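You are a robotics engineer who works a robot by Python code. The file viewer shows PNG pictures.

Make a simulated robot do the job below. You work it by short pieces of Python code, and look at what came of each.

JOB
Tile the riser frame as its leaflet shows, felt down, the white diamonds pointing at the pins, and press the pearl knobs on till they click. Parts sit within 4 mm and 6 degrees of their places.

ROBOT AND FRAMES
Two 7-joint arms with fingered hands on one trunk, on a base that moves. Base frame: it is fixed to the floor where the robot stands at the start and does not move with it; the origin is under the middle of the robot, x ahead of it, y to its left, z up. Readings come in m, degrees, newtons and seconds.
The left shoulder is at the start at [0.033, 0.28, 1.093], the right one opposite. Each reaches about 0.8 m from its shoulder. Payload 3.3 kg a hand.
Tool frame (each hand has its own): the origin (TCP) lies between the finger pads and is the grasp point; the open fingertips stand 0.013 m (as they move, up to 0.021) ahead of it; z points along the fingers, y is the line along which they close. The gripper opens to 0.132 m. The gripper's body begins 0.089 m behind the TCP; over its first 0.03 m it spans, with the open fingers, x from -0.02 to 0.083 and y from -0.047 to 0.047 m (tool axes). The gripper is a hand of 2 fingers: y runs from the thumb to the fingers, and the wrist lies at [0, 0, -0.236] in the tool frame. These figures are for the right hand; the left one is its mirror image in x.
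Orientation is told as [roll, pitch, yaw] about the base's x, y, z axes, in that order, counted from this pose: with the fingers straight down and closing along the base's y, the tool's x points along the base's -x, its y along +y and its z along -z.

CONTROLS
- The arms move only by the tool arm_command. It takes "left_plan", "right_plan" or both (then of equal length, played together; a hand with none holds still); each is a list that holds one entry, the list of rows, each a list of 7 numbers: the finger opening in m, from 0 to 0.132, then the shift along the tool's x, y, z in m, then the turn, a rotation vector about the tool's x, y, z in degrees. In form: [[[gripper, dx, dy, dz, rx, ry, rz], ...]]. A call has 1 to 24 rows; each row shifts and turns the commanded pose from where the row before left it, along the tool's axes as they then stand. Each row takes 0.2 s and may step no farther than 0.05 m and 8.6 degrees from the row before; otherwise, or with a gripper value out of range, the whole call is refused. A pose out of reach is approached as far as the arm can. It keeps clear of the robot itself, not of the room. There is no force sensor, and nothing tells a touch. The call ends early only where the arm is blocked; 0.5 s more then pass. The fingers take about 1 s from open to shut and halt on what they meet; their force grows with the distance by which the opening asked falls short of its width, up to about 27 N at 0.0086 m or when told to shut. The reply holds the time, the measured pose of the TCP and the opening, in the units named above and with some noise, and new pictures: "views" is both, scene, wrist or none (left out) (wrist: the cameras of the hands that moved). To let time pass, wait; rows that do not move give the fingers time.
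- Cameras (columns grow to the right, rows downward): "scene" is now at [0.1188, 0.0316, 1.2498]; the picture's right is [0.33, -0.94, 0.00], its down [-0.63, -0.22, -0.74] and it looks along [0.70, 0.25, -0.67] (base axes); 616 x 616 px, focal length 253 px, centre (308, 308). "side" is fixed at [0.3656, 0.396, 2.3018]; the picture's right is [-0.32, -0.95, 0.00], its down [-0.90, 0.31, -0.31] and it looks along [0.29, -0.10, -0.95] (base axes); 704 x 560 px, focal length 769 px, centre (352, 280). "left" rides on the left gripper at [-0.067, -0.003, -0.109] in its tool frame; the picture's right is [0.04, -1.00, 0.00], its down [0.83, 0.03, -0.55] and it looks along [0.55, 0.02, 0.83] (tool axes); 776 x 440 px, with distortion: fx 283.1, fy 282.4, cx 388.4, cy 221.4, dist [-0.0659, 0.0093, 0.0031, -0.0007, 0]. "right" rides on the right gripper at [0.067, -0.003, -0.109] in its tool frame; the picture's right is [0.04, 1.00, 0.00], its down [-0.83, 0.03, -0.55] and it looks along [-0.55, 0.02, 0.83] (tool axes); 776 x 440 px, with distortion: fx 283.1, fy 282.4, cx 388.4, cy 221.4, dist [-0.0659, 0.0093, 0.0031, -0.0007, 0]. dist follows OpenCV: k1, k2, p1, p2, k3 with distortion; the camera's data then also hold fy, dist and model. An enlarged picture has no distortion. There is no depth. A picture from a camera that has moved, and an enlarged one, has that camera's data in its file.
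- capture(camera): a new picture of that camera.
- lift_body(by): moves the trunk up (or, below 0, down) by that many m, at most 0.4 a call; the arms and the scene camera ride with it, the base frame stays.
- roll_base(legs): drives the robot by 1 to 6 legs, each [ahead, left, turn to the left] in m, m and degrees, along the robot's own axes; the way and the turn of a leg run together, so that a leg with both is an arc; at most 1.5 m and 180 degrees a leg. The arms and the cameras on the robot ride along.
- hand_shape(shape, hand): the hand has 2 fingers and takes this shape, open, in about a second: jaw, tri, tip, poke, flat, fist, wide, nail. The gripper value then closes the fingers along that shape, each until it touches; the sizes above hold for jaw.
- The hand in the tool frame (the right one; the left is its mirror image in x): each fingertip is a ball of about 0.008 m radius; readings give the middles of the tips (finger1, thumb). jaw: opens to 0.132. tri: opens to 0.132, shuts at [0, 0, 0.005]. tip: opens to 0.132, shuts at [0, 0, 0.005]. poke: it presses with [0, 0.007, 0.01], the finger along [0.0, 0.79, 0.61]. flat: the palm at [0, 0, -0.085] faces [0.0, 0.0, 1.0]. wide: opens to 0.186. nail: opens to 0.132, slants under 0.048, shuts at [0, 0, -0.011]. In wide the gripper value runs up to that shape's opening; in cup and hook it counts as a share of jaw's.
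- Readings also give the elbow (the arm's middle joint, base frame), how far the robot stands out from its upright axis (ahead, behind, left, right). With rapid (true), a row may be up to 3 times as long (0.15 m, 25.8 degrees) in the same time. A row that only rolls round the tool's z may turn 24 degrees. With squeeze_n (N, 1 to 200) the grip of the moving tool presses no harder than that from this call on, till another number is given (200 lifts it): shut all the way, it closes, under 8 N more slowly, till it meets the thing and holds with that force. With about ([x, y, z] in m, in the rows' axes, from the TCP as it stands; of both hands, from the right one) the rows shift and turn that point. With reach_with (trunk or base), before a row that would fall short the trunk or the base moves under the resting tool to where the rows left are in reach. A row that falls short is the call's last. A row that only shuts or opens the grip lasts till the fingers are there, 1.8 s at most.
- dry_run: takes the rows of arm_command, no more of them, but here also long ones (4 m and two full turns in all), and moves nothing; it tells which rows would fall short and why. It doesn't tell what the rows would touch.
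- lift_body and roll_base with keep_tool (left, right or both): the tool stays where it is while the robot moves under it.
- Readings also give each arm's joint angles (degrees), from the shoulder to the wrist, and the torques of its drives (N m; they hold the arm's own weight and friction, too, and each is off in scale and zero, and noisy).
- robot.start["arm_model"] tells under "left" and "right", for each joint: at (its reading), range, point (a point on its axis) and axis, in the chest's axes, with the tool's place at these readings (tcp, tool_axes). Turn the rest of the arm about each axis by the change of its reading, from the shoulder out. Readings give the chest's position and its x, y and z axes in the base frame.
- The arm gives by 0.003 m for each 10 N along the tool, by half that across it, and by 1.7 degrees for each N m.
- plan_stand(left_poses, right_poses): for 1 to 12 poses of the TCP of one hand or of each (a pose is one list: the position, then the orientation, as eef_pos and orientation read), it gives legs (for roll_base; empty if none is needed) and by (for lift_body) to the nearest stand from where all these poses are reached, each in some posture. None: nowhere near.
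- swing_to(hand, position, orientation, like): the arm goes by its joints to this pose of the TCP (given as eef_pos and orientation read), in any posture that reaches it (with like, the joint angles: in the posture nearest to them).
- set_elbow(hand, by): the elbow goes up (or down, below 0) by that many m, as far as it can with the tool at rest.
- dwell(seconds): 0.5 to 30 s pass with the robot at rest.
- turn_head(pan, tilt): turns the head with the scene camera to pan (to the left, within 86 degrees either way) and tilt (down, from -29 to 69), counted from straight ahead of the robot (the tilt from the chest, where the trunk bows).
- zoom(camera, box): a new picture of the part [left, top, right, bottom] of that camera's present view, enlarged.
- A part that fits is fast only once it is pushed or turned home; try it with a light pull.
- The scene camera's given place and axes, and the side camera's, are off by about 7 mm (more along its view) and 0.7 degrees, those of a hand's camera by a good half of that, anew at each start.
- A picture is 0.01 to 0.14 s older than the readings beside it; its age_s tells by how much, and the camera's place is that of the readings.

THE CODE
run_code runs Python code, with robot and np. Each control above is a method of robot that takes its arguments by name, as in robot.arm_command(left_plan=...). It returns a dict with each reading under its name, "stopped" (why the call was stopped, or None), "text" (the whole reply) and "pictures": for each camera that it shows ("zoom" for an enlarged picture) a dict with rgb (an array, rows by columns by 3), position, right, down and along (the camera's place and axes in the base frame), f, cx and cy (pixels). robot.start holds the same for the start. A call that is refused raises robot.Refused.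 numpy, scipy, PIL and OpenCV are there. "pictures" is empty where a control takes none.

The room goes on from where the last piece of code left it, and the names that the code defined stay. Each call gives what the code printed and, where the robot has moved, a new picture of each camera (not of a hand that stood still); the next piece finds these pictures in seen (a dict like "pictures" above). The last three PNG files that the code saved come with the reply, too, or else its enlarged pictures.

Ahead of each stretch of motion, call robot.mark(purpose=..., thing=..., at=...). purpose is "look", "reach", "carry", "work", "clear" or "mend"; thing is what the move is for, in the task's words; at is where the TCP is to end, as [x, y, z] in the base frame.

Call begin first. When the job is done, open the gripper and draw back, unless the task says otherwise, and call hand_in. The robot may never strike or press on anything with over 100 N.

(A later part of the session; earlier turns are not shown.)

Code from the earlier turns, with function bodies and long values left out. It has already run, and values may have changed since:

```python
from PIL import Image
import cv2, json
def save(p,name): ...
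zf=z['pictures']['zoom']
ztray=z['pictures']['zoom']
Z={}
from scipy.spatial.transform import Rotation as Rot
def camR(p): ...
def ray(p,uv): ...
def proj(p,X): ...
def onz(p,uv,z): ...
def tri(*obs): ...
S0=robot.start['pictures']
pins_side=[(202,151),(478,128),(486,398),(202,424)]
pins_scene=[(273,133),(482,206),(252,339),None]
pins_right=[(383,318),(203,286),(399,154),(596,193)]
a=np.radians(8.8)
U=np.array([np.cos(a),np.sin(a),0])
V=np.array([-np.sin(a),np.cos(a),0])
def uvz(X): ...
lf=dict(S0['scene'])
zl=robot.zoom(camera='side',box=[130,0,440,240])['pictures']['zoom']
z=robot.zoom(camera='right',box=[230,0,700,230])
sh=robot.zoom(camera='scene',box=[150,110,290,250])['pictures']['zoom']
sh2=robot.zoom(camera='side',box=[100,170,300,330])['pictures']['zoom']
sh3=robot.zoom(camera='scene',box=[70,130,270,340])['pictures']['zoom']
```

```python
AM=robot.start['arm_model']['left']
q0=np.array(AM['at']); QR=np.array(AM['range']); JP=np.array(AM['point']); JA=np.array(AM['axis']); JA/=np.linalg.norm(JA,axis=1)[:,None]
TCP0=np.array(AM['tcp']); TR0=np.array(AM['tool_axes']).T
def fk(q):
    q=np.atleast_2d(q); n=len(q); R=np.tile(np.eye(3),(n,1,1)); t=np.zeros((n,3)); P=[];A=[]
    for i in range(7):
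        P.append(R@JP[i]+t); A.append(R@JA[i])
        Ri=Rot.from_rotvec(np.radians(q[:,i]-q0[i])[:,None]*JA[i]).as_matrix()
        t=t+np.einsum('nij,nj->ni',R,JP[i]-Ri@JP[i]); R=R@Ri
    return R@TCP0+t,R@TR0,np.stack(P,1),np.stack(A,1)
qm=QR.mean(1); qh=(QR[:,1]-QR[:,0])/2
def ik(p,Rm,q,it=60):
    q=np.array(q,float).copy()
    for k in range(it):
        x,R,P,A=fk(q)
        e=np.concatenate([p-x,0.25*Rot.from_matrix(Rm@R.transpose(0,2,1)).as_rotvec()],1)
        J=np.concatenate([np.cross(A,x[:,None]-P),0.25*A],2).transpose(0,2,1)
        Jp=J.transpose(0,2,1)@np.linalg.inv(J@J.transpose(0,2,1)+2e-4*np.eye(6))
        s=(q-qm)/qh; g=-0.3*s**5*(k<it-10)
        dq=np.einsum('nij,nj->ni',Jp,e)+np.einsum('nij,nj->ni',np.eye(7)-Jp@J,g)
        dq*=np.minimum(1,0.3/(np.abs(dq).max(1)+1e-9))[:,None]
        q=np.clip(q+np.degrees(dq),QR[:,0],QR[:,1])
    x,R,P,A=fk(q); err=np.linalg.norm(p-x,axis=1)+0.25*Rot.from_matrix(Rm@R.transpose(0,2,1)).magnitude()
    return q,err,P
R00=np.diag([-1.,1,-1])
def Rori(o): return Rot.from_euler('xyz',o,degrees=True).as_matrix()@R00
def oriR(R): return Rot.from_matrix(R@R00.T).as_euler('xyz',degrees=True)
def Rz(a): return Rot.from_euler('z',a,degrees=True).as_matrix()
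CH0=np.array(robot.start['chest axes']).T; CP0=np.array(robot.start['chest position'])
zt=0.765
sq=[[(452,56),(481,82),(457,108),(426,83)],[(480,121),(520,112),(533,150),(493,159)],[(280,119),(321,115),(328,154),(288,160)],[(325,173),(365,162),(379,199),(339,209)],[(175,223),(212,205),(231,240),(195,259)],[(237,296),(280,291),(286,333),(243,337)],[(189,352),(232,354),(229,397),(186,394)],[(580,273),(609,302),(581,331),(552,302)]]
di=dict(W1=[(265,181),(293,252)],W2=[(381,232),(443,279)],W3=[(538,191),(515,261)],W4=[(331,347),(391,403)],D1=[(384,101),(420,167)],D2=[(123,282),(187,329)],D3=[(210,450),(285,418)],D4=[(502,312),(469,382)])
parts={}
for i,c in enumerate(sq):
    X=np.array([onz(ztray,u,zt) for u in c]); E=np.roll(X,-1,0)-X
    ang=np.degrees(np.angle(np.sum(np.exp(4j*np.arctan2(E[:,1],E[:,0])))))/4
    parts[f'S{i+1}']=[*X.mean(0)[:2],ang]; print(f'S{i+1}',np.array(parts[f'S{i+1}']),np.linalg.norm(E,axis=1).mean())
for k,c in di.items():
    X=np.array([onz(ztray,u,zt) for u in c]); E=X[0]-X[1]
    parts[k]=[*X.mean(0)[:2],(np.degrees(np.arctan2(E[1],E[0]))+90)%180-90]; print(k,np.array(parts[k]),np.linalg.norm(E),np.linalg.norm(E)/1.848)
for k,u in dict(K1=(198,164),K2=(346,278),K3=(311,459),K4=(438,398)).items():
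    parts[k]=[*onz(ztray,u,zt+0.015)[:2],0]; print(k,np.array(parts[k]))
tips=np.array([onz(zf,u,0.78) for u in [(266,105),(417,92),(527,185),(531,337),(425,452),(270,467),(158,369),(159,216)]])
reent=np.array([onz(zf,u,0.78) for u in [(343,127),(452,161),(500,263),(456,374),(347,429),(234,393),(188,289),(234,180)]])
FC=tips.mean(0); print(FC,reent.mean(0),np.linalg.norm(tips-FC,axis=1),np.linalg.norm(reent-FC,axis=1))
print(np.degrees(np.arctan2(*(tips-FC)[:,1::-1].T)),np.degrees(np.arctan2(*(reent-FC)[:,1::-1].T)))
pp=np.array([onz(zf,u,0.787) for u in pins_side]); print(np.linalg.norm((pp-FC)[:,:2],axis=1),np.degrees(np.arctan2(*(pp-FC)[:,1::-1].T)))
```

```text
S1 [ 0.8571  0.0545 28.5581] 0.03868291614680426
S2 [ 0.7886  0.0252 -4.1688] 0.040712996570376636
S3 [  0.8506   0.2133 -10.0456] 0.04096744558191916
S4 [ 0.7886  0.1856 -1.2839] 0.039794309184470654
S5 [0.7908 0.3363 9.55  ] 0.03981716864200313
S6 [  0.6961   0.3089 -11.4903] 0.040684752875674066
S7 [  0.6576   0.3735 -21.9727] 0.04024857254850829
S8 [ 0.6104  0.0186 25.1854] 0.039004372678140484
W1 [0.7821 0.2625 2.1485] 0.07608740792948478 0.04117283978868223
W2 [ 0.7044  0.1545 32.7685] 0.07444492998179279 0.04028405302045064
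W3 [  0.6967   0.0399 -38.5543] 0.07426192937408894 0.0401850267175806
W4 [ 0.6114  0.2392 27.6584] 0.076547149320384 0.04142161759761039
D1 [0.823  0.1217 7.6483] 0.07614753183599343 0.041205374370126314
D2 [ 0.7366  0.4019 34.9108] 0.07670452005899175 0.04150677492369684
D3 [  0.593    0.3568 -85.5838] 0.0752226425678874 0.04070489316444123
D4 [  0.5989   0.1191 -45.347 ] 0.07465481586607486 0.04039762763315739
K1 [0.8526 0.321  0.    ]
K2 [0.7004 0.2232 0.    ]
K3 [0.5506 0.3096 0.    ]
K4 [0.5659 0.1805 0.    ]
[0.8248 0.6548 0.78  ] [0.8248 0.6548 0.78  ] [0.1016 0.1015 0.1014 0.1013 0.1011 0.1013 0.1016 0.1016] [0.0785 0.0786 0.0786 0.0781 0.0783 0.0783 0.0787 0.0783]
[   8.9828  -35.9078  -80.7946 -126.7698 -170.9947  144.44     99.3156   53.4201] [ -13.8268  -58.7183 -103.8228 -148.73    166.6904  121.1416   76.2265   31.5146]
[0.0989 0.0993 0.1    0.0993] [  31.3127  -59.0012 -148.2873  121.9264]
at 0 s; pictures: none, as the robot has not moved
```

```python
import time
FA=8.95
slots={}
for k in range(8):
    an=FA+45*k; slots[f's{k}']=[FC[0]+0.0717*np.cos(np.radians(an)),FC[1]+0.0717*np.sin(np.radians(an)),an+45]
    an+=22.5; slots[('w' if k%2==0 else 'd')+str(k//2)]=[FC[0]+0.0388*np.cos(np.radians(an)),FC[1]+0.0388*np.sin(np.radians(an)),an]
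    if k%2==0: slots[f'k{k//2}']=[FC[0]+0.0993*np.cos(np.radians(an)),FC[1]+0.0993*np.sin(np.radians(an)),0]
def heads(n,a):
    c=n[0].lower()
    if c=='s': h=[a+90*i for i in range(4)]
    elif c=='k': h=list(range(-180,180,45))
    else: h=[a+22.5,a-22.5,a+202.5,a+157.5]
    return [(x+180)%360-180 for x in h]
def Rt(psi,tilt): return Rori([0,-tilt,psi])
def evalstand(bx,by,hd,dz,tilt,verbose=False):
    Rc=Rz(hd)@CH0; pc=np.array([bx,by,0])+Rz(hd)@CP0+[0,0,dz]
    L=[];P=[];RR=[]
    for n,(x,y,a) in {**parts,**slots}.items():
        for h in heads(n,a):
            L.append((n,h));P.append(Rc.T@(np.array([x,y,0.785])-pc));RR.append(Rc.T@Rt(h,tilt))
    P=np.array(P);RR=np.array(RR)
    best=None
    q=np.tile([70,60,-60,70,-30,40,0.],(len(P),1))
    q,err,JPs=ik(P,RR,q,50)
    m=(1-np.abs((q-qm)/qh))*qh
    W=JPs@Rc.T+pc
    # shelf clearance of wrist joints
    cl=np.min([np.hypot(np.maximum(0.925-W[:,j]@U,0),np.maximum(1.075-W[:,j,2]-0.03,0))-0.05 for j in (4,5)],0)
    ok=(err<0.002)&(m.min(1)>8)&(cl>0.015)&(q[:,3]>25)
    res={}
    for (n,h),o,qq,w in zip(L,ok,q,W):
        res.setdefault(n,[])
        if o: res[n].append(round(h))
        if verbose and o: print(n,round(h),qq.round(),w[3].round(2))
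    return res
t0=time.time()
for rel,bu in ((-45,0.2),(-60,0.205),(-75,0.22),(-90,0.25)):
  for bv in (0.15,0.25,0.35,0.45):
    B=bu*U+bv*V
    for tilt in (0,15,28):
        r=evalstand(B[0],B[1],8.8+rel,0,tilt)
        print(rel,bv,tilt,'none:',[n for n in r if not r[n]],sum(len(v) for v in r.values()))
print(time.time()-t0)
```

```text
-45 0.15 0 none: ['S1', 'S2', 'S3', 'S5', 'S6', 'S7', 'D1', 'D2', 'D3', 'K1', 'K3', 's0', 'w0', 'k0', 's1', 'd0', 's2', 'w1', 'k1', 's3', 'd1', 'w2', 's5', 'd2', 's6', 'w3', 'k3', 's7', 'd3'] 44
-45 0.15 15 none: ['S7', 'D2', 'D3', 's0', 'w0', 'k0', 's1', 'd0', 's2', 'w1', 'k1', 'd1', 'd2', 's6', 'w3', 'k3', 's7', 'd3'] 43
-45 0.15 28 none: ['D2', 's0', 'k0', 's1', 'w1', 'd2', 's6', 'w3'] 51
-45 0.25 0 none: ['S1', 'S2', 'S3', 'S4', 'S8', 'W3', 'D1', 'D2', 'K1', 's0', 'w0', 'k0', 's1', 'd0', 's2', 'w1', 'k1', 's3', 'd1', 'w2', 's5', 'd2', 's6', 'w3', 'k3', 's7', 'd3'] 46
-45 0.25 15 none: ['S1', 'S2', 'S3', 'S8', 'D1', 's0', 'w0', 'k0', 's1', 'd0', 's2', 'w1', 'k1', 's4', 'd2', 's6', 'w3', 'k3', 's7', 'd3'] 46
-45 0.25 28 none: ['S1', 'S2', 'S8', 's0', 'k0', 'd0', 's2', 'w1', 's4', 'd2', 's6', 'w3'] 52
-45 0.35 0 none: ['S1', 'S2', 'S3', 'S4', 'S5', 'S8', 'W1', 'W2', 'W3', 'D1', 'D4', 'K1', 's0', 'w0', 'k0', 's1', 'd0', 's2', 'w1', 'k1', 's3', 'd1', 's4', 'w2', 'k2', 's5', 'd2', 's6', 'w3', 'k3', 's7', 'd3'] 31
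-45 0.35 15 none: ['S1', 'S2', 'S3', 'S4', 'S8', 'W2', 'W3', 'D1', 'K1', 's0', 'w0', 'k0', 's1', 'd0', 's2', 'w1', 'd1', 's4', 'w2', 'k2', 's5', 'd2', 's6', 'w3', 'k3', 's7', 'd3'] 34
-45 0.35 28 none: ['S1', 'S2', 'S3', 'S4', 'S8', 'W2', 'D1', 's0', 'k0', 'd0', 's2', 'w1', 's4', 'd2', 's6', 'w3'] 40
-45 0.45 0 none: ['S1', 'S2', 'S3', 'S4', 'S5', 'S6', 'S8', 'W1', 'W2', 'W3', 'W4', 'D1', 'D4', 'K1', 'K2', 'K4', 's0', 'w0', 'k0', 's1', 'd0', 's2', 'w1', 'k1', 's3', 'd1', 's4', 'w2', 's5', 'd2', 's6', 'w3', 'k3', 's7', 'd3'] 17
-45 0.45 15 none: ['S1', 'S2', 'S3', 'S4', 'S5', 'S8', 'W1', 'W2', 'W3', 'D1', 'D4', 'K1', 'K2', 'K4', 's0', 'w0', 'k0', 's1', 'd0', 's2', 'w1', 'k1', 's3', 'd2', 's6', 'w3', 'k3', 's7', 'd3'] 21
-45 0.45 28 none: ['S1', 'S2', 'S3', 'S4', 'S5', 'S8', 'W1', 'W2', 'W3', 'D1', 'D4', 'K1', 's0', 'k0', 'd0', 's2', 'w1', 'd2', 'w3'] 30
-60 0.15 0 none: ['S1', 'S3', 'S4', 'S5', 'S7', 'W1', 'W2', 'W4', 'D3', 'K1', 'K2', 'K3', 'K4', 's0', 'w0', 'k0', 's1', 'd0', 's2', 'w1', 'k1', 's3', 'd1', 'w2', 's5', 'd2', 's6', 'w3', 'k3', 's7', 'd3'] 31
-60 0.15 15 none: ['S1', 'S3', 'S4', 'W1', 'W4', 'D3', 'K1', 'K2', 'K3', 's0', 'w0', 'k0', 's1', 'd0', 's2', 'w1', 's6', 'w3', 'k3', 's7', 'd3'] 43
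-60 0.15 28 none: ['S1', 's0', 'k0', 's1', 'w1', 'w3'] 52
-60 0.25 0 none: ['S1', 'S2', 'S3', 'S5', 'S6', 'S7', 'W1', 'D1', 'D3', 'K1', 'K3', 's0', 'w0', 'k0', 's1', 'd0', 's2', 'w1', 'k1', 's3', 'd1', 'w2', 's5', 'd2', 's6', 'w3', 'k3', 's7', 'd3'] 43
-60 0.25 15 none: ['S1', 'S5', 'S6', 'D3', 'K1', 's0', 'w0', 'k0', 's1', 'd0', 's2', 'w1', 's6', 'w3', 'k3', 's7', 'd3'] 50
-60 0.25 28 none: ['S1', 'D3', 'K1', 's0', 'k0', 'w1', 's6', 'w3'] 59
-60 0.35 0 none: ['S1', 'S2', 'S3', 'S4', 'S7', 'S8', 'W3', 'D1', 'D2', 'K1', 's0', 'w0', 'k0', 's1', 'd0', 's2', 'w1', 'k1', 'd1', 'w2', 's5', 'd2', 's6', 'w3', 'k3', 's7', 'd3'] 52
-60 0.35 15 none: ['S1', 'S2', 'S3', 'S5', 'D1', 'D2', 's0', 'w0', 'k0', 's1', 'd0', 's2', 'w1', 'd2', 's6', 'w3', 'k3', 's7', 'd3'] 48
-60 0.35 28 none: ['S1', 'S2', 's0', 'k0', 'd0', 'w1', 'd2', 's6', 'w3'] 51
-60 0.45 0 none: ['S1', 'S2', 'S3', 'S4', 'S8', 'W1', 'W2', 'W3', 'D1', 'D4', 'K1', 'K2', 's0', 'w0', 'k0', 's1', 'd0', 's2', 'w1', 'k1', 'd1', 'w2', 's5', 'd2', 's6', 'w3', 'k3', 's7', 'd3'] 34
-60 0.45 15 none: ['S1', 'S2', 'S3', 'S4', 'S8', 'W2', 'W3', 'D1', 'K1', 's0', 'w0', 'k0', 's1', 'd0', 's2', 'w1', 'd1', 'w2', 'd2', 's6', 'w3', 'k3', 's7', 'd3'] 38
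-60 0.45 28 none: ['S1', 'S2', 'S3', 'W2', 'W3', 'D1', 'D3', 's0', 'k0', 'd0', 'w1', 'w2', 'd2', 'w3'] 37
-75 0.15 0 none: ['S1', 'S2', 'S3', 'S6', 'S7', 'W2', 'W3', 'W4', 'D1', 'D3', 'D4', 'K1', 'K2', 'K3', 'K4', 's0', 'w0', 'k0', 's1', 'd0', 's2', 'w1', 'k1', 's3', 'd1', 'w2', 's5', 'd2', 's6', 'w3', 'k3', 's7', 'd3'] 23
-75 0.15 15 none: ['S2', 'S4', 'W3', 'W4', 'D1', 'D3', 'D4', 'K3', 'K4', 's0', 'w0', 'k0', 's1', 'd0', 's2', 'w1', 's4', 's6', 'w3', 'k3', 's7', 'd3'] 36
-75 0.15 28 none: ['S1', 'S2', 'W1', 'W3', 'D1', 'D4', 'K3', 'K4', 's0', 'k0', 's1', 'w1', 'd1', 'w3'] 38
-75 0.25 0 none: ['S1', 'S3', 'S4', 'S7', 'W2', 'W4', 'D1', 'D3', 'K1', 'K2', 'K3', 'K4', 's0', 'w0', 'k0', 's1', 'd0', 's2', 'w1', 'k1', 's3', 'd1', 'w2', 's5', 'd2', 's6', 'w3', 'k3', 's7', 'd3'] 34
-75 0.25 15 none: ['S1', 'S3', 'S4', 'W1', 'W2', 'W4', 'D1', 'D3', 'K3', 's0', 'w0', 'k0', 's1', 'd0', 's2', 'w1', 's6', 'w3', 'k3', 's7', 'd3'] 39
-75 0.25 28 none: ['S3', 'S4', 'W1', 'W4', 'D1', 'D3', 'K3', 's0', 'k0', 'w1', 'w3'] 45
-75 0.35 0 none: ['S1', 'S2', 'S3', 'S4', 'S5', 'S6', 'S7', 'W1', 'W4', 'D1', 'D3', 'K1', 'K2', 'K3', 's0', 'w0', 'k0', 's1', 'd0', 's2', 'w1', 'k1', 'd1', 'w2', 's5', 'd2', 's6', 'w3', 'k3', 's7', 'd3'] 34
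-75 0.35 15 none: ['S1', 'S4', 'S5', 'S6', 'S7', 'W1', 'D3', 'K3', 's0', 'w0', 'k0', 's1', 'd0', 's2', 's6', 'w3', 'k3', 's7', 'd3'] 43
-75 0.35 28 none: ['S1', 'S2', 'S3', 'S5', 'S6', 'W1', 'D3', 's0', 'k0', 'w1'] 54
-75 0.45 0 none: ['S1', 'S2', 'S3', 'S4', 'S5', 'S6', 'S7', 'S8', 'W3', 'D1', 'D2', 'D3', 'K1', 's0', 'w0', 'k0', 's1', 'd0', 's2', 'w1', 'k1', 'd1', 'w2', 's5', 'd2', 's6', 'w3', 'k3', 's7', 'd3'] 42
-75 0.45 15 none: ['S1', 'S2', 'S5', 'S6', 'S7', 'S8', 'W3', 'D1', 'D3', 's0', 'w0', 'k0', 's1', 'd0', 's2', 'w1', 's6', 'w3', 'k3', 's7', 'd3'] 48
-75 0.45 28 none: ['S1', 'S2', 'S5', 'S6', 'D3', 's0', 'k0'] 56
-90 0.15 0 none: ['S3', 'S6', 'S7', 'S8', 'W2', 'W3', 'W4', 'D3', 'D4', 'K1', 'K2', 'K3', 'K4', 's0', 'w0', 'k0', 's1', 'd0', 's2', 'w1', 'k1', 's3', 'd1', 's4', 'w2', 'k2', 's5', 'd2', 's6', 'w3', 'k3', 's7', 'd3'] 18
-90 0.15 15 none: ['S2', 'S8', 'W4', 'D3', 'D4', 'K3', 'K4', 's0', 'w0', 'k0', 's1', 'd0', 's2', 'w1', 'k1', 's3', 'd1', 's4', 'w2', 'k2', 's5', 'd2', 's6', 'w3', 'k3', 's7', 'd3'] 19
-90 0.15 28 none: ['S2', 'S8', 'W1', 'W3', 'W4', 'D1', 'D2', 'D3', 'D4', 'K3', 'K4', 's0', 'w0', 'k0', 's1', 'd0', 's2', 'w1', 'k1', 's3', 'd1', 's4', 'w2', 'k2', 's5', 'd2', 's6', 'w3', 'k3', 's7', 'd3'] 14
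-90 0.25 0 none: ['S1', 'S2', 'S3', 'S6', 'S7', 'W3', 'W4', 'D3', 'D4', 'K1', 'K2', 'K3', 'K4', 's0', 'w0', 'k0', 's1', 'd0', 's2', 'w1', 'k1', 's3', 'd1', 's4', 'w2', 'k2', 's5', 'd2', 's6', 'w3', 'k3', 's7', 'd3'] 19
-90 0.25 15 none: ['S2', 'S7', 'W3', 'W4', 'D1', 'D3', 'D4', 'K3', 'K4', 's0', 'w0', 'k0', 's1', 'd0', 's2', 'w1', 'k1', 's3', 'd1', 's4', 'w2', 'd2', 's6', 'w3', 'k3', 's7', 'd3'] 22
-90 0.25 28 none: ['S2', 'S4', 'W1', 'W3', 'W4', 'D1', 'D3', 'D4', 'K3', 'K4', 's0', 'w0', 'k0', 's1', 'd0', 's2', 'w1', 'k1', 's3', 'd1', 's4', 'w2', 'w3', 's7', 'd3'] 22
-90 0.35 0 none: ['S1', 'S2', 'S3', 'S4', 'S6', 'S7', 'W2', 'W4', 'D1', 'D3', 'K1', 'K3', 'K4', 's0', 'w0', 'k0', 's1', 'd0', 's2', 'w1', 'k1', 's3', 'd1', 's4', 'w2', 's5', 'd2', 's6', 'w3', 'k3', 's7', 'd3'] 25
-90 0.35 15 none: ['S1', 'S2', 'S3', 'S4', 'S7', 'W4', 'D1', 'D3', 'K3', 's0', 'w0', 'k0', 's1', 'd0', 's2', 'w1', 'k1', 'd1', 's6', 'w3', 'k3', 's7', 'd3'] 28
-90 0.35 28 none: ['S2', 'S3', 'S4', 'S5', 'W1', 'D1', 'D3', 'K3', 's0', 'k0', 's1', 'w1', 'd1', 'w3', 'd3'] 29
-90 0.45 0 none: ['S1', 'S2', 'S3', 'S4', 'S6', 'S7', 'W1', 'W2', 'W3', 'W4', 'D1', 'D3', 'K1', 'K2', 'K3', 's0', 'w0', 'k0', 's1', 'd0', 's2', 'w1', 'k1', 'd1', 'w2', 's5', 'd2', 's6', 'w3', 'k3', 's7', 'd3'] 28
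-90 0.45 15 none: ['S1', 'S2', 'S3', 'S4', 'S5', 'S6', 'W1', 'W4', 'D3', 'K3', 's0', 'w0', 'k0', 's1', 'd0', 's2', 'w1', 's6', 'w3', 'k3', 's7', 'd3'] 36
-90 0.45 28 none: ['S1', 'S2', 'S3', 'S4', 'S5', 'S6', 'W1', 'D3', 's0', 'k0', 'w1', 's4', 'w3'] 37
14.337371110916138
at 0 s; pictures: none, as the robot has not moved
```

```python
def line_hit(p,uv,p2,uva,uvb):
    o,d=ray(p,uv); o2,da=ray(p2,uva); _,db=ray(p2,uvb); n=np.cross(da,db); return o+d*((o2-o)@n)/(d@n)
X=line_hit(sh,(500,160),sh2,(2,413),(700,97)); print('top edge',uvz(X))
o,d=ray(sh,(500,189)); print('low edge',uvz(o+d*(X@U-o@U)/(d@U)))
z=robot.zoom(camera='side',box=[540,380,704,530])['pictures']['zoom']
Rc=np.array(robot.start['chest axes']).T
def drawj(p,arm):
    im=p['rgb'].copy()
    A=robot.start['arm_model'][arm]
    for i,(pt,ax) in enumerate(zip(A['point'],A['axis'])):
        if i<3: continue
        X=Rc@pt+CP0; ax=Rc@ax
        a_,b_,c_=proj(p,[X-0.05*ax,X,X+0.05*ax]).astype(int)
        cv2.line(im,tuple(map(int,a_)),tuple(map(int,c_)),(255,0,0),1); cv2.circle(im,tuple(map(int,b_)),3,(0,255,0),-1); cv2.putText(im,str(i+1),tuple(map(int,b_)),0,0.6,(0,255,255),1)
        if i in(4,5):
            e1=np.cross(ax,[0.3,0.2,1]);e1/=np.linalg.norm(e1);e2=np.cross(ax,e1);t=np.linspace(0,6.3,40)[:,None]
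            cv2.polylines(im,[proj(p,X+0.05*(np.cos(t)*e1+np.sin(t)*e2)).astype(np.int32)],False,(0,0,255),1)
    return im
Image.fromarray(drawj(z,'right')).save('c0.png')
z=robot.zoom(camera='scene',box=[0,0,230,230])['pictures']['zoom']
Image.fromarray(drawj(z,'left')).save('c1.png')
z=robot.zoom(camera='scene',box=[386,0,616,230])['pictures']['zoom']
Image.fromarray(drawj(z,'right')).save('c2.png')
```

```text
top edge [0.9353 0.296  1.105 ]
low edge [0.9353 0.298  1.0885]
at 0 s; pictures: c0.png, c1.png, c2.png
```

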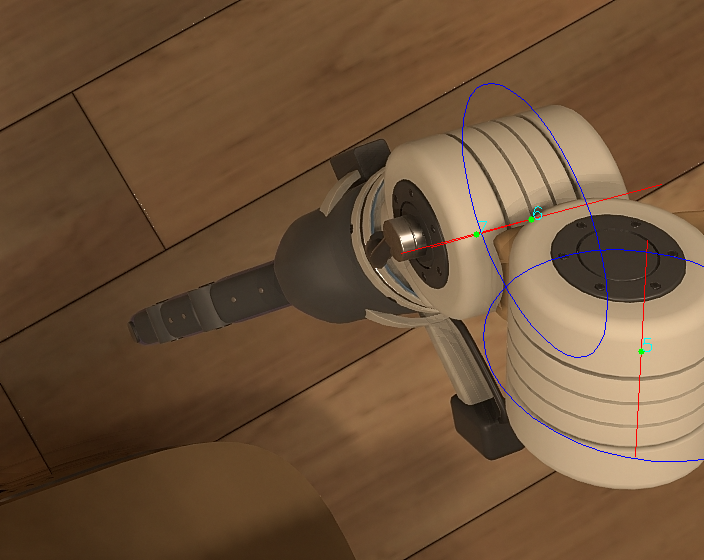

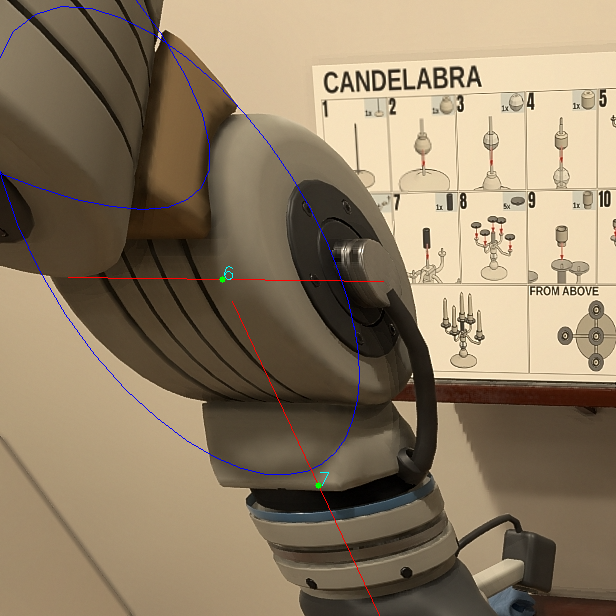

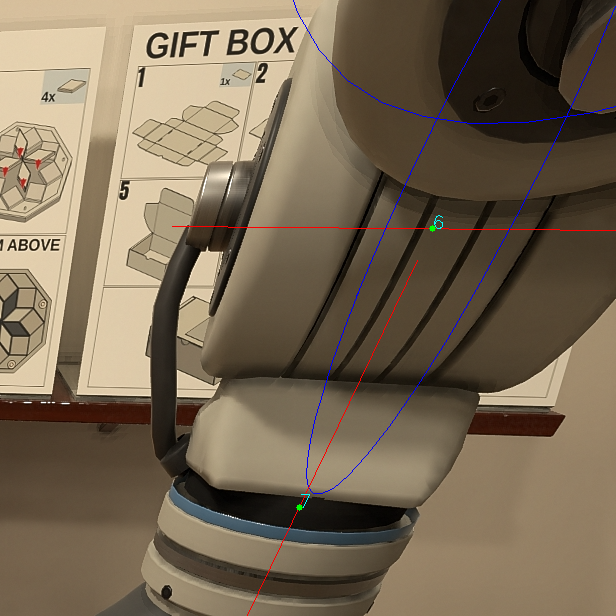

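```python
SEEDS=np.array([[110,50,-90,70,-40,40,0],[110,50,-90,70,-40,40,-100],[110,50,-90,70,-40,40,100],[60,70,-90,60,-20,60,0],[20,70,-60,60,0,80,0],[90,30,-90,60,-30,70,60.],[40,90,-130,60,-20,30,-60.]])
def evalstand(bx,by,hd,dz,tilt,names=None,verbose=False):
    Rc=Rz(hd)@CH0; pc=np.array([bx,by,0])+Rz(hd)@CP0+[0,0,dz]
    L=[];P=[];RR=[];Q=[]
    for n,(x,y,a) in {**parts,**slots}.items():
        if names and n not in names: continue
        for h in heads(n,a):
            for s in SEEDS:
                L.append((n,round(h)));P.append(Rc.T@(np.array([x,y,0.785])-pc));RR.append(Rc.T@Rt(h,tilt));Q.append(s)
    P=np.array(P);RR=np.array(RR)
    q,err,JPs=ik(P,RR,np.array(Q),50)
    m=((1-np.abs((q-qm)/qh))*qh).min(1)
    W=JPs@Rc.T+pc
    cl=np.min([np.hypot(np.maximum(0.93-W[:,j]@U,0),np.maximum(1.08-W[:,j,2]-0.02,0))-0.045 for j in (4,5)],0)
    ok=(err<0.002)&(m>4)&(cl>0.008)&(q[:,3]>20)&(q[:,2]<20)
    res={}
    for i in np.argsort(-m):
        n,h=L[i]; res.setdefault(n,{})
        if ok[i] and h not in res[n]: res[n][h]=(q[i].round(),W[i,3].round(2),round(cl[i],3))
    return res
t0=time.time()
for rel,bu in ((-45,0.2),(-60,0.205),(-75,0.22)):
  for bv in (0.2,0.3,0.4):
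    B=bu*U+bv*V
    for dz in (-0.08,0.05):
      for tilt in (15,28):
        r=evalstand(B[0],B[1],8.8+rel,dz,tilt)
        print(rel,bv,dz,tilt,'none:',' '.join(sorted(n for n in r if not r[n])),sum(len(v) for v in r.values()))
print(time.time()-t0)
```

```text
-45 0.2 -0.08 15 none: S1 d0 d3 k0 k3 s0 s1 s7 w0 85
-45 0.2 -0.08 28 none: d0 k0 85
-45 0.2 0.05 15 none: S1 S2 k0 s0 s1 s7 99
-45 0.2 0.05 28 none: s0 90
-45 0.3 -0.08 15 none: D1 S1 S2 d0 d3 k0 s0 s1 s6 s7 w0 w2 w3 73
-45 0.3 -0.08 28 none: S1 S2 s0 s6 75
-45 0.3 0.05 15 none: D1 S1 S2 W3 d0 k0 s0 s1 s7 86
-45 0.3 0.05 28 none: S1 S2 s0 83
-45 0.4 -0.08 15 none: D1 S1 S2 S3 S4 S8 W2 W3 d0 d1 d2 k0 s0 s1 s2 s5 s7 w2 w3 45
-45 0.4 -0.08 28 none: D1 S1 S2 S3 S4 S8 W2 W3 d2 s0 w2 w3 53
-45 0.4 0.05 15 none: D1 K1 S1 S2 S3 S4 S8 W2 W3 d0 k0 s0 s1 s7 w3 65
-45 0.4 0.05 28 none: D1 S1 S2 S3 S4 S8 W2 W3 s0 w1 59
-60 0.2 -0.08 15 none: D3 K3 S3 S4 k0 s0 s7 82
-60 0.2 -0.08 28 none: S3 83
-60 0.2 0.05 15 none: D3 k0 s0 s7 102
-60 0.2 0.05 28 none: s0 96
-60 0.3 -0.08 15 none: S1 S6 k0 s0 s7 90
-60 0.3 -0.08 28 none:  94
-60 0.3 0.05 15 none: S1 S2 k0 s0 s7 104
-60 0.3 0.05 28 none:  96
-60 0.4 -0.08 15 none: D1 S1 S2 W3 k0 k3 s0 s7 79
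-60 0.4 -0.08 28 none: S1 S2 75
-60 0.4 0.05 15 none: D1 S1 S2 W3 d0 d3 k0 k3 s0 s1 s7 84
-60 0.4 0.05 28 none: D1 S1 S2 83
-75 0.2 -0.08 15 none: D3 K3 K4 S2 W4 k0 s0 79
-75 0.2 -0.08 28 none: D3 K3 S2 75
-75 0.2 0.05 15 none: D3 K3 k0 s0 s1 s7 85
-75 0.2 0.05 28 none: k0 s0 73
-75 0.3 -0.08 15 none: D3 K3 W2 k0 s0 s7 73
-75 0.3 -0.08 28 none: K3 S3 81
-75 0.3 0.05 15 none: k0 s0 100
-75 0.3 0.05 28 none: w1 78
-75 0.4 -0.08 15 none: D3 K1 S1 S2 k0 s0 s7 77
-75 0.4 -0.08 28 none:  83
-75 0.4 0.05 15 none: S1 S2 k0 s0 s7 98
-75 0.4 0.05 28 none: S5 90
60.32020545005798
at 0 s; pictures: none, as the robot has not moved
```

```python
B=0.205*U+0.3*V
r=evalstand(B[0],B[1],8.8-60,0,25)
for n in r:
    for h,v in r[n].items(): print(n,h,*v)
z=robot.zoom(camera='scene',box=[205,290,255,340])['pictures']['zoom']; save(z,'c0.png')
z=robot.zoom(camera='scene',box=[345,290,395,340])['pictures']['zoom']; save(z,'c1.png')
z=robot.zoom(camera='left',box=[150,180,330,320])['pictures']['zoom']; save(z,'c2.png')
```

```text
w2 54 [  3. 117. -43. 110. -54. -10. -60.] [0.62 0.63 1.21] 0.086
w2 9 [  70.  122.  -90.  115.  -52.  -17. -128.] [0.53 0.74 1.14] 0.117
s4 -126 [ -4. 112. -74.  70.   5.  66. 117.] [0.63 0.64 1.18] 0.018
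s4 54 [ 19. 117. -55. 119. -59. -15. -58.] [0.6  0.66 1.2 ] 0.115
s4 -36 [ -20.  124.  -94.  107.   52.    6. -154.] [0.63 0.6  1.22] 0.124
s7 9 [  22.  111.  -58.   94.  -37.   -4. -122.] [0.61 0.66 1.18] 0.043
k1 -90 [  52.  104. -108.   41.  -42.   72.  102.] [0.6  0.69 1.11] 0.016
k1 90 [ -0. 116. -53.  91. -53.   9. -43.] [0.62 0.63 1.2 ] 0.037
k1 45 [ 61. 123. -89. 106. -56. -15. -98.] [0.53 0.73 1.16] 0.1
k1 0 [  -3.  123. -101.  102.   33.    1. -125.] [0.6  0.63 1.23] 0.118
k1 -45 [   7.  111. -120.   74.   58.   26. -152.] [0.6  0.67 1.17] 0.082
D2 -123 [-11. 106. -14.  97. -46.  34. 124.] [0.64 0.62 1.16] 0.049
D2 -168 [-47. 126.   3.  82. -41.  54.  86.] [0.67 0.51 1.18] 0.028
k2 -135 [-11. 117. -63.  79.  -2.  61. 109.] [0.63 0.62 1.19] 0.021
k2 -90 [ 66. 119. -92.  91. -51.  35. 120.] [0.54 0.73 1.15] 0.064
k2 90 [-22. 123. -22. 110. -59.   8. -15.] [0.65 0.57 1.21] 0.09
k2 135 [-34. 123. -20.  87. -56.  37.  12.] [0.66 0.55 1.2 ] 0.027
k2 45 [ 12. 117. -47. 128. -59. -20. -57.] [0.61 0.65 1.21] 0.142
k2 0 [  69.  128.  -92.  129.  -48.  -21. -131.] [0.5  0.75 1.15] 0.168
k2 -45 [ -22.  127.  -89.  113.   50.    6. -163.] [0.63 0.58 1.23] 0.131
w1 -81 [ 54. 107. -94.  54. -47.  56. 115.] [0.59 0.69 1.13] 0.009
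w1 -36 [ -19.  117.  -95.   86.   54.   15. -143.] [0.63 0.62 1.19] 0.072
k3 0 [  22.  111.  -55.   99.  -38.   -5. -127.] [0.61 0.66 1.17] 0.052
k3 -45 [ -21.  121.  -63.   84.   27.   22. -147.] [0.64 0.59 1.2 ] 0.025
s0 -36 [ -19.  111.  -76.   64.   38.   29. -135.] [0.64 0.63 1.16] 0.017
d2 -81 [ 55. 108. -85.  69. -49.  43. 125.] [0.59 0.7  1.13] 0.012
d2 54 [ -6. 116. -32. 104. -56.  -7. -60.] [0.63 0.61 1.2 ] 0.069
k0 0 [  12.  112.  -74.   74.   -9.   18. -131.] [0.61 0.66 1.18] 0.02
k0 -45 [  15.   94.  -99.   30.   40.   54. -139.] [0.62 0.66 1.08] 0.016
d3 9 [  56.  113.  -80.   96.  -46.   -7. -132.] [0.57 0.71 1.15] 0.054
d3 -36 [ -17.  118.  -79.   80.   37.   21. -140.] [0.64 0.61 1.19] 0.033
d0 54 [ 15. 112. -54.  93. -53.  -5. -78.] [0.61 0.65 1.18] 0.042
s5 -81 [ 65. 115. -89.  84. -49.  34. 130.] [0.56 0.72 1.14] 0.044
s5 9 [  66.  118.  -85.  121.  -56.  -21. -118.] [0.55 0.72 1.15] 0.128
s3 -81 [ 63. 115. -99.  66. -49.  50. 113.] [0.56 0.72 1.14] 0.042
s3 99 [-14. 118. -40.  92. -55.  15. -28.] [0.64 0.6  1.2 ] 0.036
s3 9 [  17.  129.  -92.  114.    2.   -7. -124.] [0.56 0.66 1.25] 0.131
s2 54 [ 25. 116. -68.  96. -48.  -5. -81.] [0.59 0.67 1.19] 0.057
s2 -36 [  -9.  111. -105.   73.   56.   21. -139.] [0.62 0.65 1.17] 0.06
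w0 9 [  53.  116.  -83.   94.  -40.   -3. -135.] [0.56 0.71 1.16] 0.054
w0 54 [  7. 108. -41.  86. -58.  -4. -80.] [0.63 0.64 1.17] 0.022
w3 -36 [ -14.  122.  -77.   90.   32.   17. -145.] [0.63 0.61 1.21] 0.048
s1 9 [  50.  116.  -87.   86.  -34.    4. -138.] [0.56 0.71 1.16] 0.043
S1 -61 [ 68.  15.   7.  32. -38. -71. 102.] [0.62 0.32 0.99] 0.079
W3 -61 [ 100.   29. -109.   82.  -57.   -9. -138.] [0.66 0.35 1.11] 0.225
W3 -16 [ 101.    9. -114.   64.  -73.   -9.  -89.] [0.6  0.27 1.12] 0.287
d1 -36 [ -21.  121.  -93.   96.   52.   11. -147.] [0.63 0.6  1.21] 0.091
d1 9 [  55.  126.  -90.  114.  -36.  -12. -130.] [0.52 0.73 1.18] 0.117
S8 -65 [ 100.   21. -108.   90.  -60.  -14. -126.] [0.63 0.31 1.12] 0.302
S8 -155 [  98.    5. -127.   33.  -58.   56.  118.] [0.58 0.25 1.09] 0.191
S2 -94 [ 71.  11.  19.  26. -43. -77.  72.] [0.62 0.31 1.  ] 0.093
S2 -4 [ 68.  -4. -21.  33.  36. -82. 116.] [0.54 0.25 0.99] 0.207
s6 -36 [  -6.  124.  -72.   99.   17.   13. -150.] [0.62 0.62 1.23] 0.06
S7 -112 [ 67.  99. -74. 122. -58.  12. 145.] [0.62 0.67 1.11] 0.127
D4 -68 [ 101.   38. -107.  118.  -64.  -22. -121.] [0.67 0.39 1.11] 0.286
D4 -23 [ 114.   11. -125.  110.  -69.  -12.  -56.] [0.6  0.28 1.18] 0.365
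W4 -130 [ 87.  69. -88. 115. -66.   9. 149.] [0.68 0.54 1.08] 0.158
W4 -175 [ 104.   50. -112.   94.  -70.   30.  101.] [0.69 0.45 1.12] 0.15
W4 5 [ 117.   17. -130.  128.  -74.   -9.  -19.] [0.61 0.31 1.19] 0.349
W4 50 [ 116.   12. -131.  106.  -75.   15.    5.] [0.6  0.29 1.18] 0.324
D1 -15 [ 46.  13.  -8.  76.   2. -97. 124.] [0.58 0.35 0.9 ] 0.154
K4 -135 [ 87.  55. -88. 113. -66.   7. 154.] [0.69 0.47 1.07] 0.2
K4 -180 [ 102.   37. -111.   90.  -68.   31.  106.] [0.67 0.38 1.12] 0.204
K4 135 [ 108.   14. -129.   74.  -72.   46.   60.] [0.61 0.29 1.15] 0.246
K4 -90 [  94.   54.  -99.  132.  -63.  -20. -146.] [0.69 0.47 1.09] 0.261
K4 0 [ 117.    4. -127.  119.  -73.   -4.  -19.] [0.57 0.26 1.19] 0.401
K4 45 [ 114.   -2. -130.   96.  -74.   21.    4.] [0.55 0.24 1.18] 0.383
K4 90 [ 111.    0. -134.   76.  -75.   40.   26.] [0.56 0.24 1.16] 0.319
K4 -45 [ 113.   23. -122.  135.  -71.  -27.  -65.] [0.64 0.33 1.17] 0.362
K3 -180 [ 102.   63. -107.  120.  -72.   22.  109.] [0.69 0.51 1.11] 0.189
K3 90 [ 115.   23. -127.  118.  -73.   23.   47.] [0.64 0.33 1.17] 0.314
K3 135 [ 111.   41. -122.  113.  -73.   28.   73.] [0.67 0.41 1.15] 0.241
K3 45 [ 117.   12. -128.  134.  -72.    9.   28.] [0.6  0.29 1.19] 0.379
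K3 -135 [ 73.  81. -75. 136. -67.   6. 151.] [0.66 0.6  1.07] 0.196
W2 -125 [ 92.  50. -93.  76. -68.  18. 136.] [0.69 0.44 1.08] 0.098
W2 10 [ 110.   18. -126.   88.  -76.   -3.  -50.] [0.62 0.3  1.15] 0.271
K2 -135 [  96.   59. -100.   84.  -69.   23.  124.] [0.69 0.49 1.09] 0.082
K2 -45 [ 101.   59. -106.  122.  -70.  -25. -114.] [0.69 0.49 1.11] 0.209
K2 -180 [ 105.   31. -134.   54.  -73.   54.   71.] [0.66 0.36 1.12] 0.076
K2 0 [ 113.   33. -126.  113.  -76.  -14.  -51.] [0.66 0.37 1.16] 0.264
K2 45 [ 112.   18. -133.   88.  -78.   11.  -21.] [0.62 0.31 1.16] 0.246
K1 -45 [  94.   78.  -98.   94.  -60.   -9. -160.] [0.67 0.59 1.09] 0.059
K1 0 [ 102.   63. -109.   93.  -75.  -21. -100.] [0.69 0.51 1.11] 0.096
S6 -101 [ 54.  85. -55. 114. -65.   5. 158.] [0.65 0.62 1.07] 0.111
S6 169 [ 109.   45. -131.   71.  -78.   42.   59.] [0.68 0.43 1.13] 0.073
S6 -11 [ 116.   54. -127.  134.  -79.  -26.  -62.] [0.68 0.48 1.15] 0.25
S3 -10 [ 100.   46. -108.   77.  -70.  -17. -108.] [0.68 0.43 1.11] 0.115
S4 -91 [ 80.  57. -72.  75. -71.   2. 155.] [0.69 0.49 1.06] 0.057
S4 -1 [ 105.   35. -117.   84.  -74.  -14.  -81.] [0.67 0.38 1.13] 0.184
W1 -20 [ 103.   61. -109.  108.  -73.  -24. -103.] [0.69 0.5  1.11] 0.158
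W1 25 [ 110.   37. -127.   91.  -79.   -7.  -52.] [0.67 0.39 1.15] 0.177
S5 -80 [ 41.  85. -39.  98. -65.   3. 162.] [0.65 0.62 1.07] 0.058
D3 72 [ 117.   31. -131.  128.  -77.   13.   31.] [0.65 0.37 1.18] 0.295
D3 117 [ 115.   43. -129.  115.  -78.   25.   51.] [0.68 0.42 1.16] 0.22
D3 -108 [ -1. 116. -33. 140. -22.   0. 161.] [0.63 0.62 1.21] 0.186
at 0 s; pictures: c0.png, c1.png, c2.png
```

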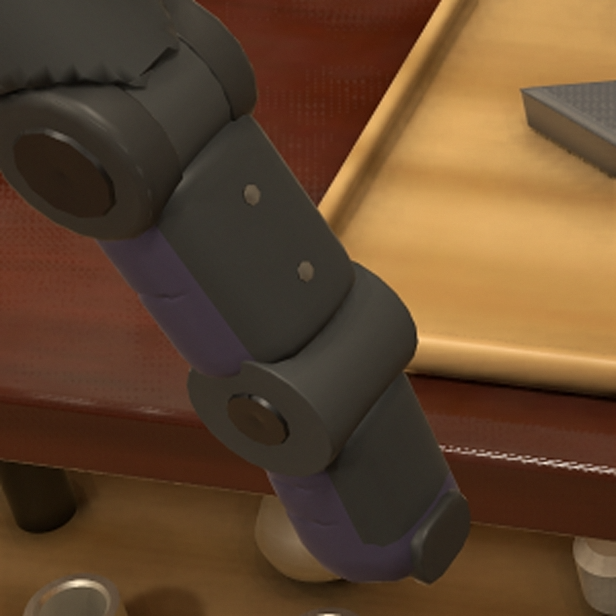

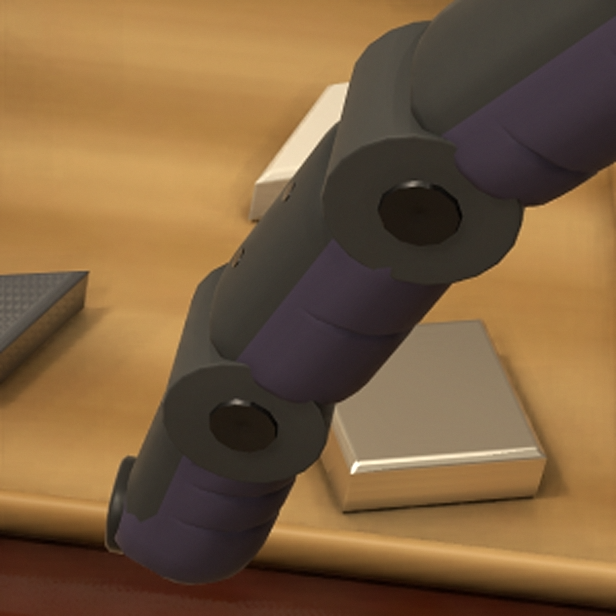

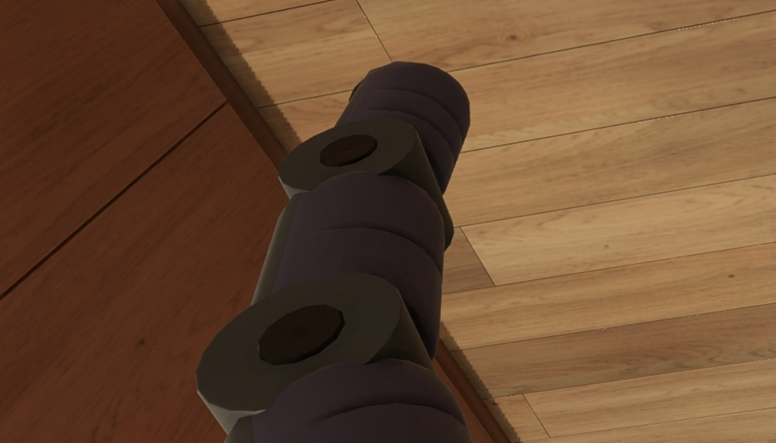

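```python
print('cabinet',onz(S0['scene'],(62,441),0),onz(S0['left'],(138,120),0),onz(S0['left'],(330,400),0),'bin',onz(S0['scene'],(75,388),0))
SEEDS=np.array([[110,50,-100,80,-60,0,-100],[60,100,-90,80,-40,10,-120],[100,30,-110,80,-60,0,-40],[20,110,-60,80,-40,0,-100.]])
def evalstand2(bx,by,hd,dz,tilts=(12,20,28)):
    Rc=Rz(hd)@CH0; pc=np.array([bx,by,0])+Rz(hd)@CP0+[0,0,dz]
    L=[];P=[];RR=[];Q=[]
    for n,(x,y,a) in {**parts,**slots}.items():
        for h in heads(n,a):
            if h<-100 or h>125: continue
            for tl in tilts:
                R_=Rc.T@Rt(h,tl)
                for s in SEEDS:
                    L.append((n,round(h),tl));P.append(Rc.T@(np.array([x,y,0.785])-pc));RR.append(R_);Q.append(s)
    q,err,JPs=ik(np.array(P),np.array(RR),np.array(Q),40)
    m=((1-np.abs((q-qm)/qh))*qh); m[:,3]=np.minimum(m[:,3],q[:,3]-15); m=m.min(1)
    W=JPs@Rc.T+pc
    cl=np.min([np.hypot(np.maximum(0.93-W[:,j]@U,0),np.maximum(1.08-W[:,j,2]-0.02,0))-0.045 for j in (4,5)],0)
    ok=(err<0.002)&(cl>0.012)&(q[:,2]<-20)&(q[:,6]<70)&(q[:,4]<10)
    res={}
    for i in np.argsort(-m):
        n,h,tl=L[i]; res.setdefault(n,{})
        if ok[i] and (h,tl) not in res[n]: res[n][(h,tl)]=(round(m[i]),q[i].round(),round(cl[i],3))
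    return res
t0=time.time()
for rel,bu in ((-45,0.2),(-55,0.2),(-65,0.208)):
  for bv in (0.18,0.25,0.32):
    B=bu*U+bv*V
    for dz in (-0.05,0.03,0.11):
        r=evalstand2(B[0],B[1],8.8+rel,dz)
        b={n:max([v[0] for v in r[n].values()],default=-1) for n in r}
        print(rel,bv,dz,' '.join(f'{n}:{b[n]}' for n in sorted(b,key=b.get)[:9]),round(np.mean(list(b.values())),1))
print(time.time()-t0)
```

```text
cabinet [0.1683 1.2627 0.    ] [0.1622 1.2798 0.    ] [-2.1555  0.8708  0.    ] bin [0.3833 1.4713 0.    ]
-45 0.18 -0.05 d2:-1 s0:-1 w1:0 D2:0 S7:3 S6:5 S5:5 w3:7 D3:7 17.7
-45 0.18 0.03 w1:-1 s0:-1 k0:2 D2:6 s6:7 D3:7 S7:7 w3:8 d2:8 20.0
-45 0.18 0.11 k0:-2 s0:-1 w1:-1 w3:-1 S2:4 S1:9 D3:10 K3:11 W4:13 23.2
-45 0.25 -0.05 s2:-1 d0:-1 s0:-1 d2:-1 w3:-1 S1:-1 S2:-1 D2:4 S7:6 15.8
-45 0.25 0.03 w1:-1 s0:-1 S2:-1 S1:-1 k0:4 d2:6 D2:9 D3:10 S7:10 19.7
-45 0.25 0.11 s0:-1 S2:-1 w3:-1 S1:-1 w1:0 D1:10 W2:13 K3:14 W4:14 21.9
-45 0.32 -0.05 s5:-1 s0:-1 d0:-1 d2:-1 S2:-1 S1:-1 D1:-1 w2:2 k0:7 12.7
-45 0.32 0.03 s0:-1 S1:-1 S2:-1 D1:-1 d2:6 s6:7 W2:7 s2:8 d0:8 17.1
-45 0.32 0.11 w1:-1 S3:-1 S2:-1 S1:-1 w3:-1 D1:-1 W3:1 S4:3 s0:3 19.5
-55 0.18 -0.05 s0:-1 w1:-1 w3:-1 S5:0 D3:0 S7:0 S6:1 W1:3 K3:3 16.8
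-55 0.18 0.03 w3:-1 w1:-1 s0:-1 D3:3 S7:3 S6:4 S5:5 D2:8 K3:9 21.8
-55 0.18 0.11 s0:-1 w3:-1 w1:-1 k0:-1 D3:8 K3:9 W4:10 S1:12 W2:13 27.5
-55 0.25 -0.05 s0:-1 D2:0 S7:2 S6:4 S5:5 D3:7 W1:8 K1:9 S4:9 18.4
-55 0.25 0.03 s0:-1 w1:-1 D2:2 S7:4 S2:7 D3:7 S5:8 S6:8 W4:11 22.7
-55 0.25 0.11 s0:-1 S2:0 w3:9 D3:10 w1:11 S1:11 W4:12 K3:12 W2:14 27.1
-55 0.32 -0.05 d2:-1 S1:-1 S2:-1 D2:1 S7:5 S5:6 D3:8 S6:8 S4:9 18.7
-55 0.32 0.03 S1:-1 S2:-1 d2:2 d0:7 D2:7 S7:8 s0:9 D3:10 S6:11 22.3
-55 0.32 0.11 s0:-1 S2:-1 S1:-1 D1:-1 w3:11 w1:13 W4:13 W2:13 D2:14 24.8
-65 0.18 -0.05 s0:-1 w3:-1 w1:-1 S3:-1 S6:-1 D3:-1 W4:-1 S7:-1 K3:-1 13.0
-65 0.18 0.03 s0:-1 w1:-1 w3:-1 D3:-1 K3:-1 S7:1 S6:3 W4:5 W2:6 18.2
-65 0.18 0.11 s0:-1 w1:-1 w3:-1 k0:-1 s1:0 W4:7 K3:8 D3:9 d1:11 24.9
-65 0.25 -0.05 s0:-1 w1:-1 w3:-1 W1:0 S6:0 D3:0 S7:0 S5:2 K2:4 13.2
-65 0.25 0.03 s0:-1 w1:-1 w3:-1 S7:0 S6:2 S5:4 D3:4 W4:8 W2:9 19.6
-65 0.25 0.11 w1:-1 s0:-1 k0:-1 w3:-1 D3:8 S7:9 W4:10 K3:10 s1:12 26.4
-65 0.32 -0.05 s0:-1 w1:-1 D2:-1 S7:1 S6:2 S2:3 W1:5 D3:6 S5:7 15.2
-65 0.32 0.03 s0:-1 w1:-1 w3:-1 D2:0 S7:3 S2:4 S6:6 S5:7 D3:7 20.4
-65 0.32 0.11 w1:-1 s0:-1 w3:-1 S2:3 S1:11 D3:11 K3:12 W4:12 W2:13 27.6
24.39532232284546
at 0 s; pictures: none, as the robot has not moved
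```

```python
st=robot.start
def relrow(p0,R0,p1,R1,g):
    return [float(g),*map(float,R0.T@(p1-p0)),*map(float,np.degrees(Rot.from_matrix(R0.T@R1).as_rotvec()))]
def virt(p,R,bx,by,hd,dz):
    return Rz(-hd)@(np.array(p)-[bx,by,dz]),Rz(-hd)@R
B=0.205*U+0.3*V; stand=(B[0],B[1],8.8-60,0.05)
p0=np.array(st['left_eef_pos']);R0=Rori(st['left_orientation'])
seq=[([*parts['S4'][:2],0.85],Rt(-1,28)),([*parts['S4'][:2],0.785],Rt(-1,28)),([*parts['S4'][:2],0.85],Rt(-1,28)),([0.82,0.55,0.83],Rt(30,28)),([*slots['s0'][:2],0.785],Rt(54,28))]
rows=[]
for p,R in seq:
    p,R=virt(p,R,*stand); rows.append(relrow(p0,R0,p,R,0.06)); p0,R0=p,R
r=robot.dry_run(left_plan=[rows]); print(r)
```

```text
{'stopped': None, 'text': 'left hand would fall short: row 4, 5 (row 4: joint 3, 5 at its end (1 is at the shoulder); short by 0.067 m and 6.0 degrees; another posture of the arm reaches the last pose; with reach_with the robot looks for a place from which the rows are in reach)\nleft fingertips at the last pose, as now bent (base frame): [[0.125, 0.768, 0.73], [0.269, 0.808, 0.73]]', 'left hand would fall short': 'row 4, 5 (row 4: joint 3, 5 at its end (1 is at the shoulder); short by 0.067 m and 6.0 degrees; another posture of the arm reaches the last pose; with reach_with the robot looks for a place from which the rows are in reach)', 'left fingertips at the last pose, as now bent (base frame)': [[0.125, 0.768, 0.73], [0.269, 0.808, 0.73]], 'pictures': {}}
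at 0 s; pictures: scene, side
```

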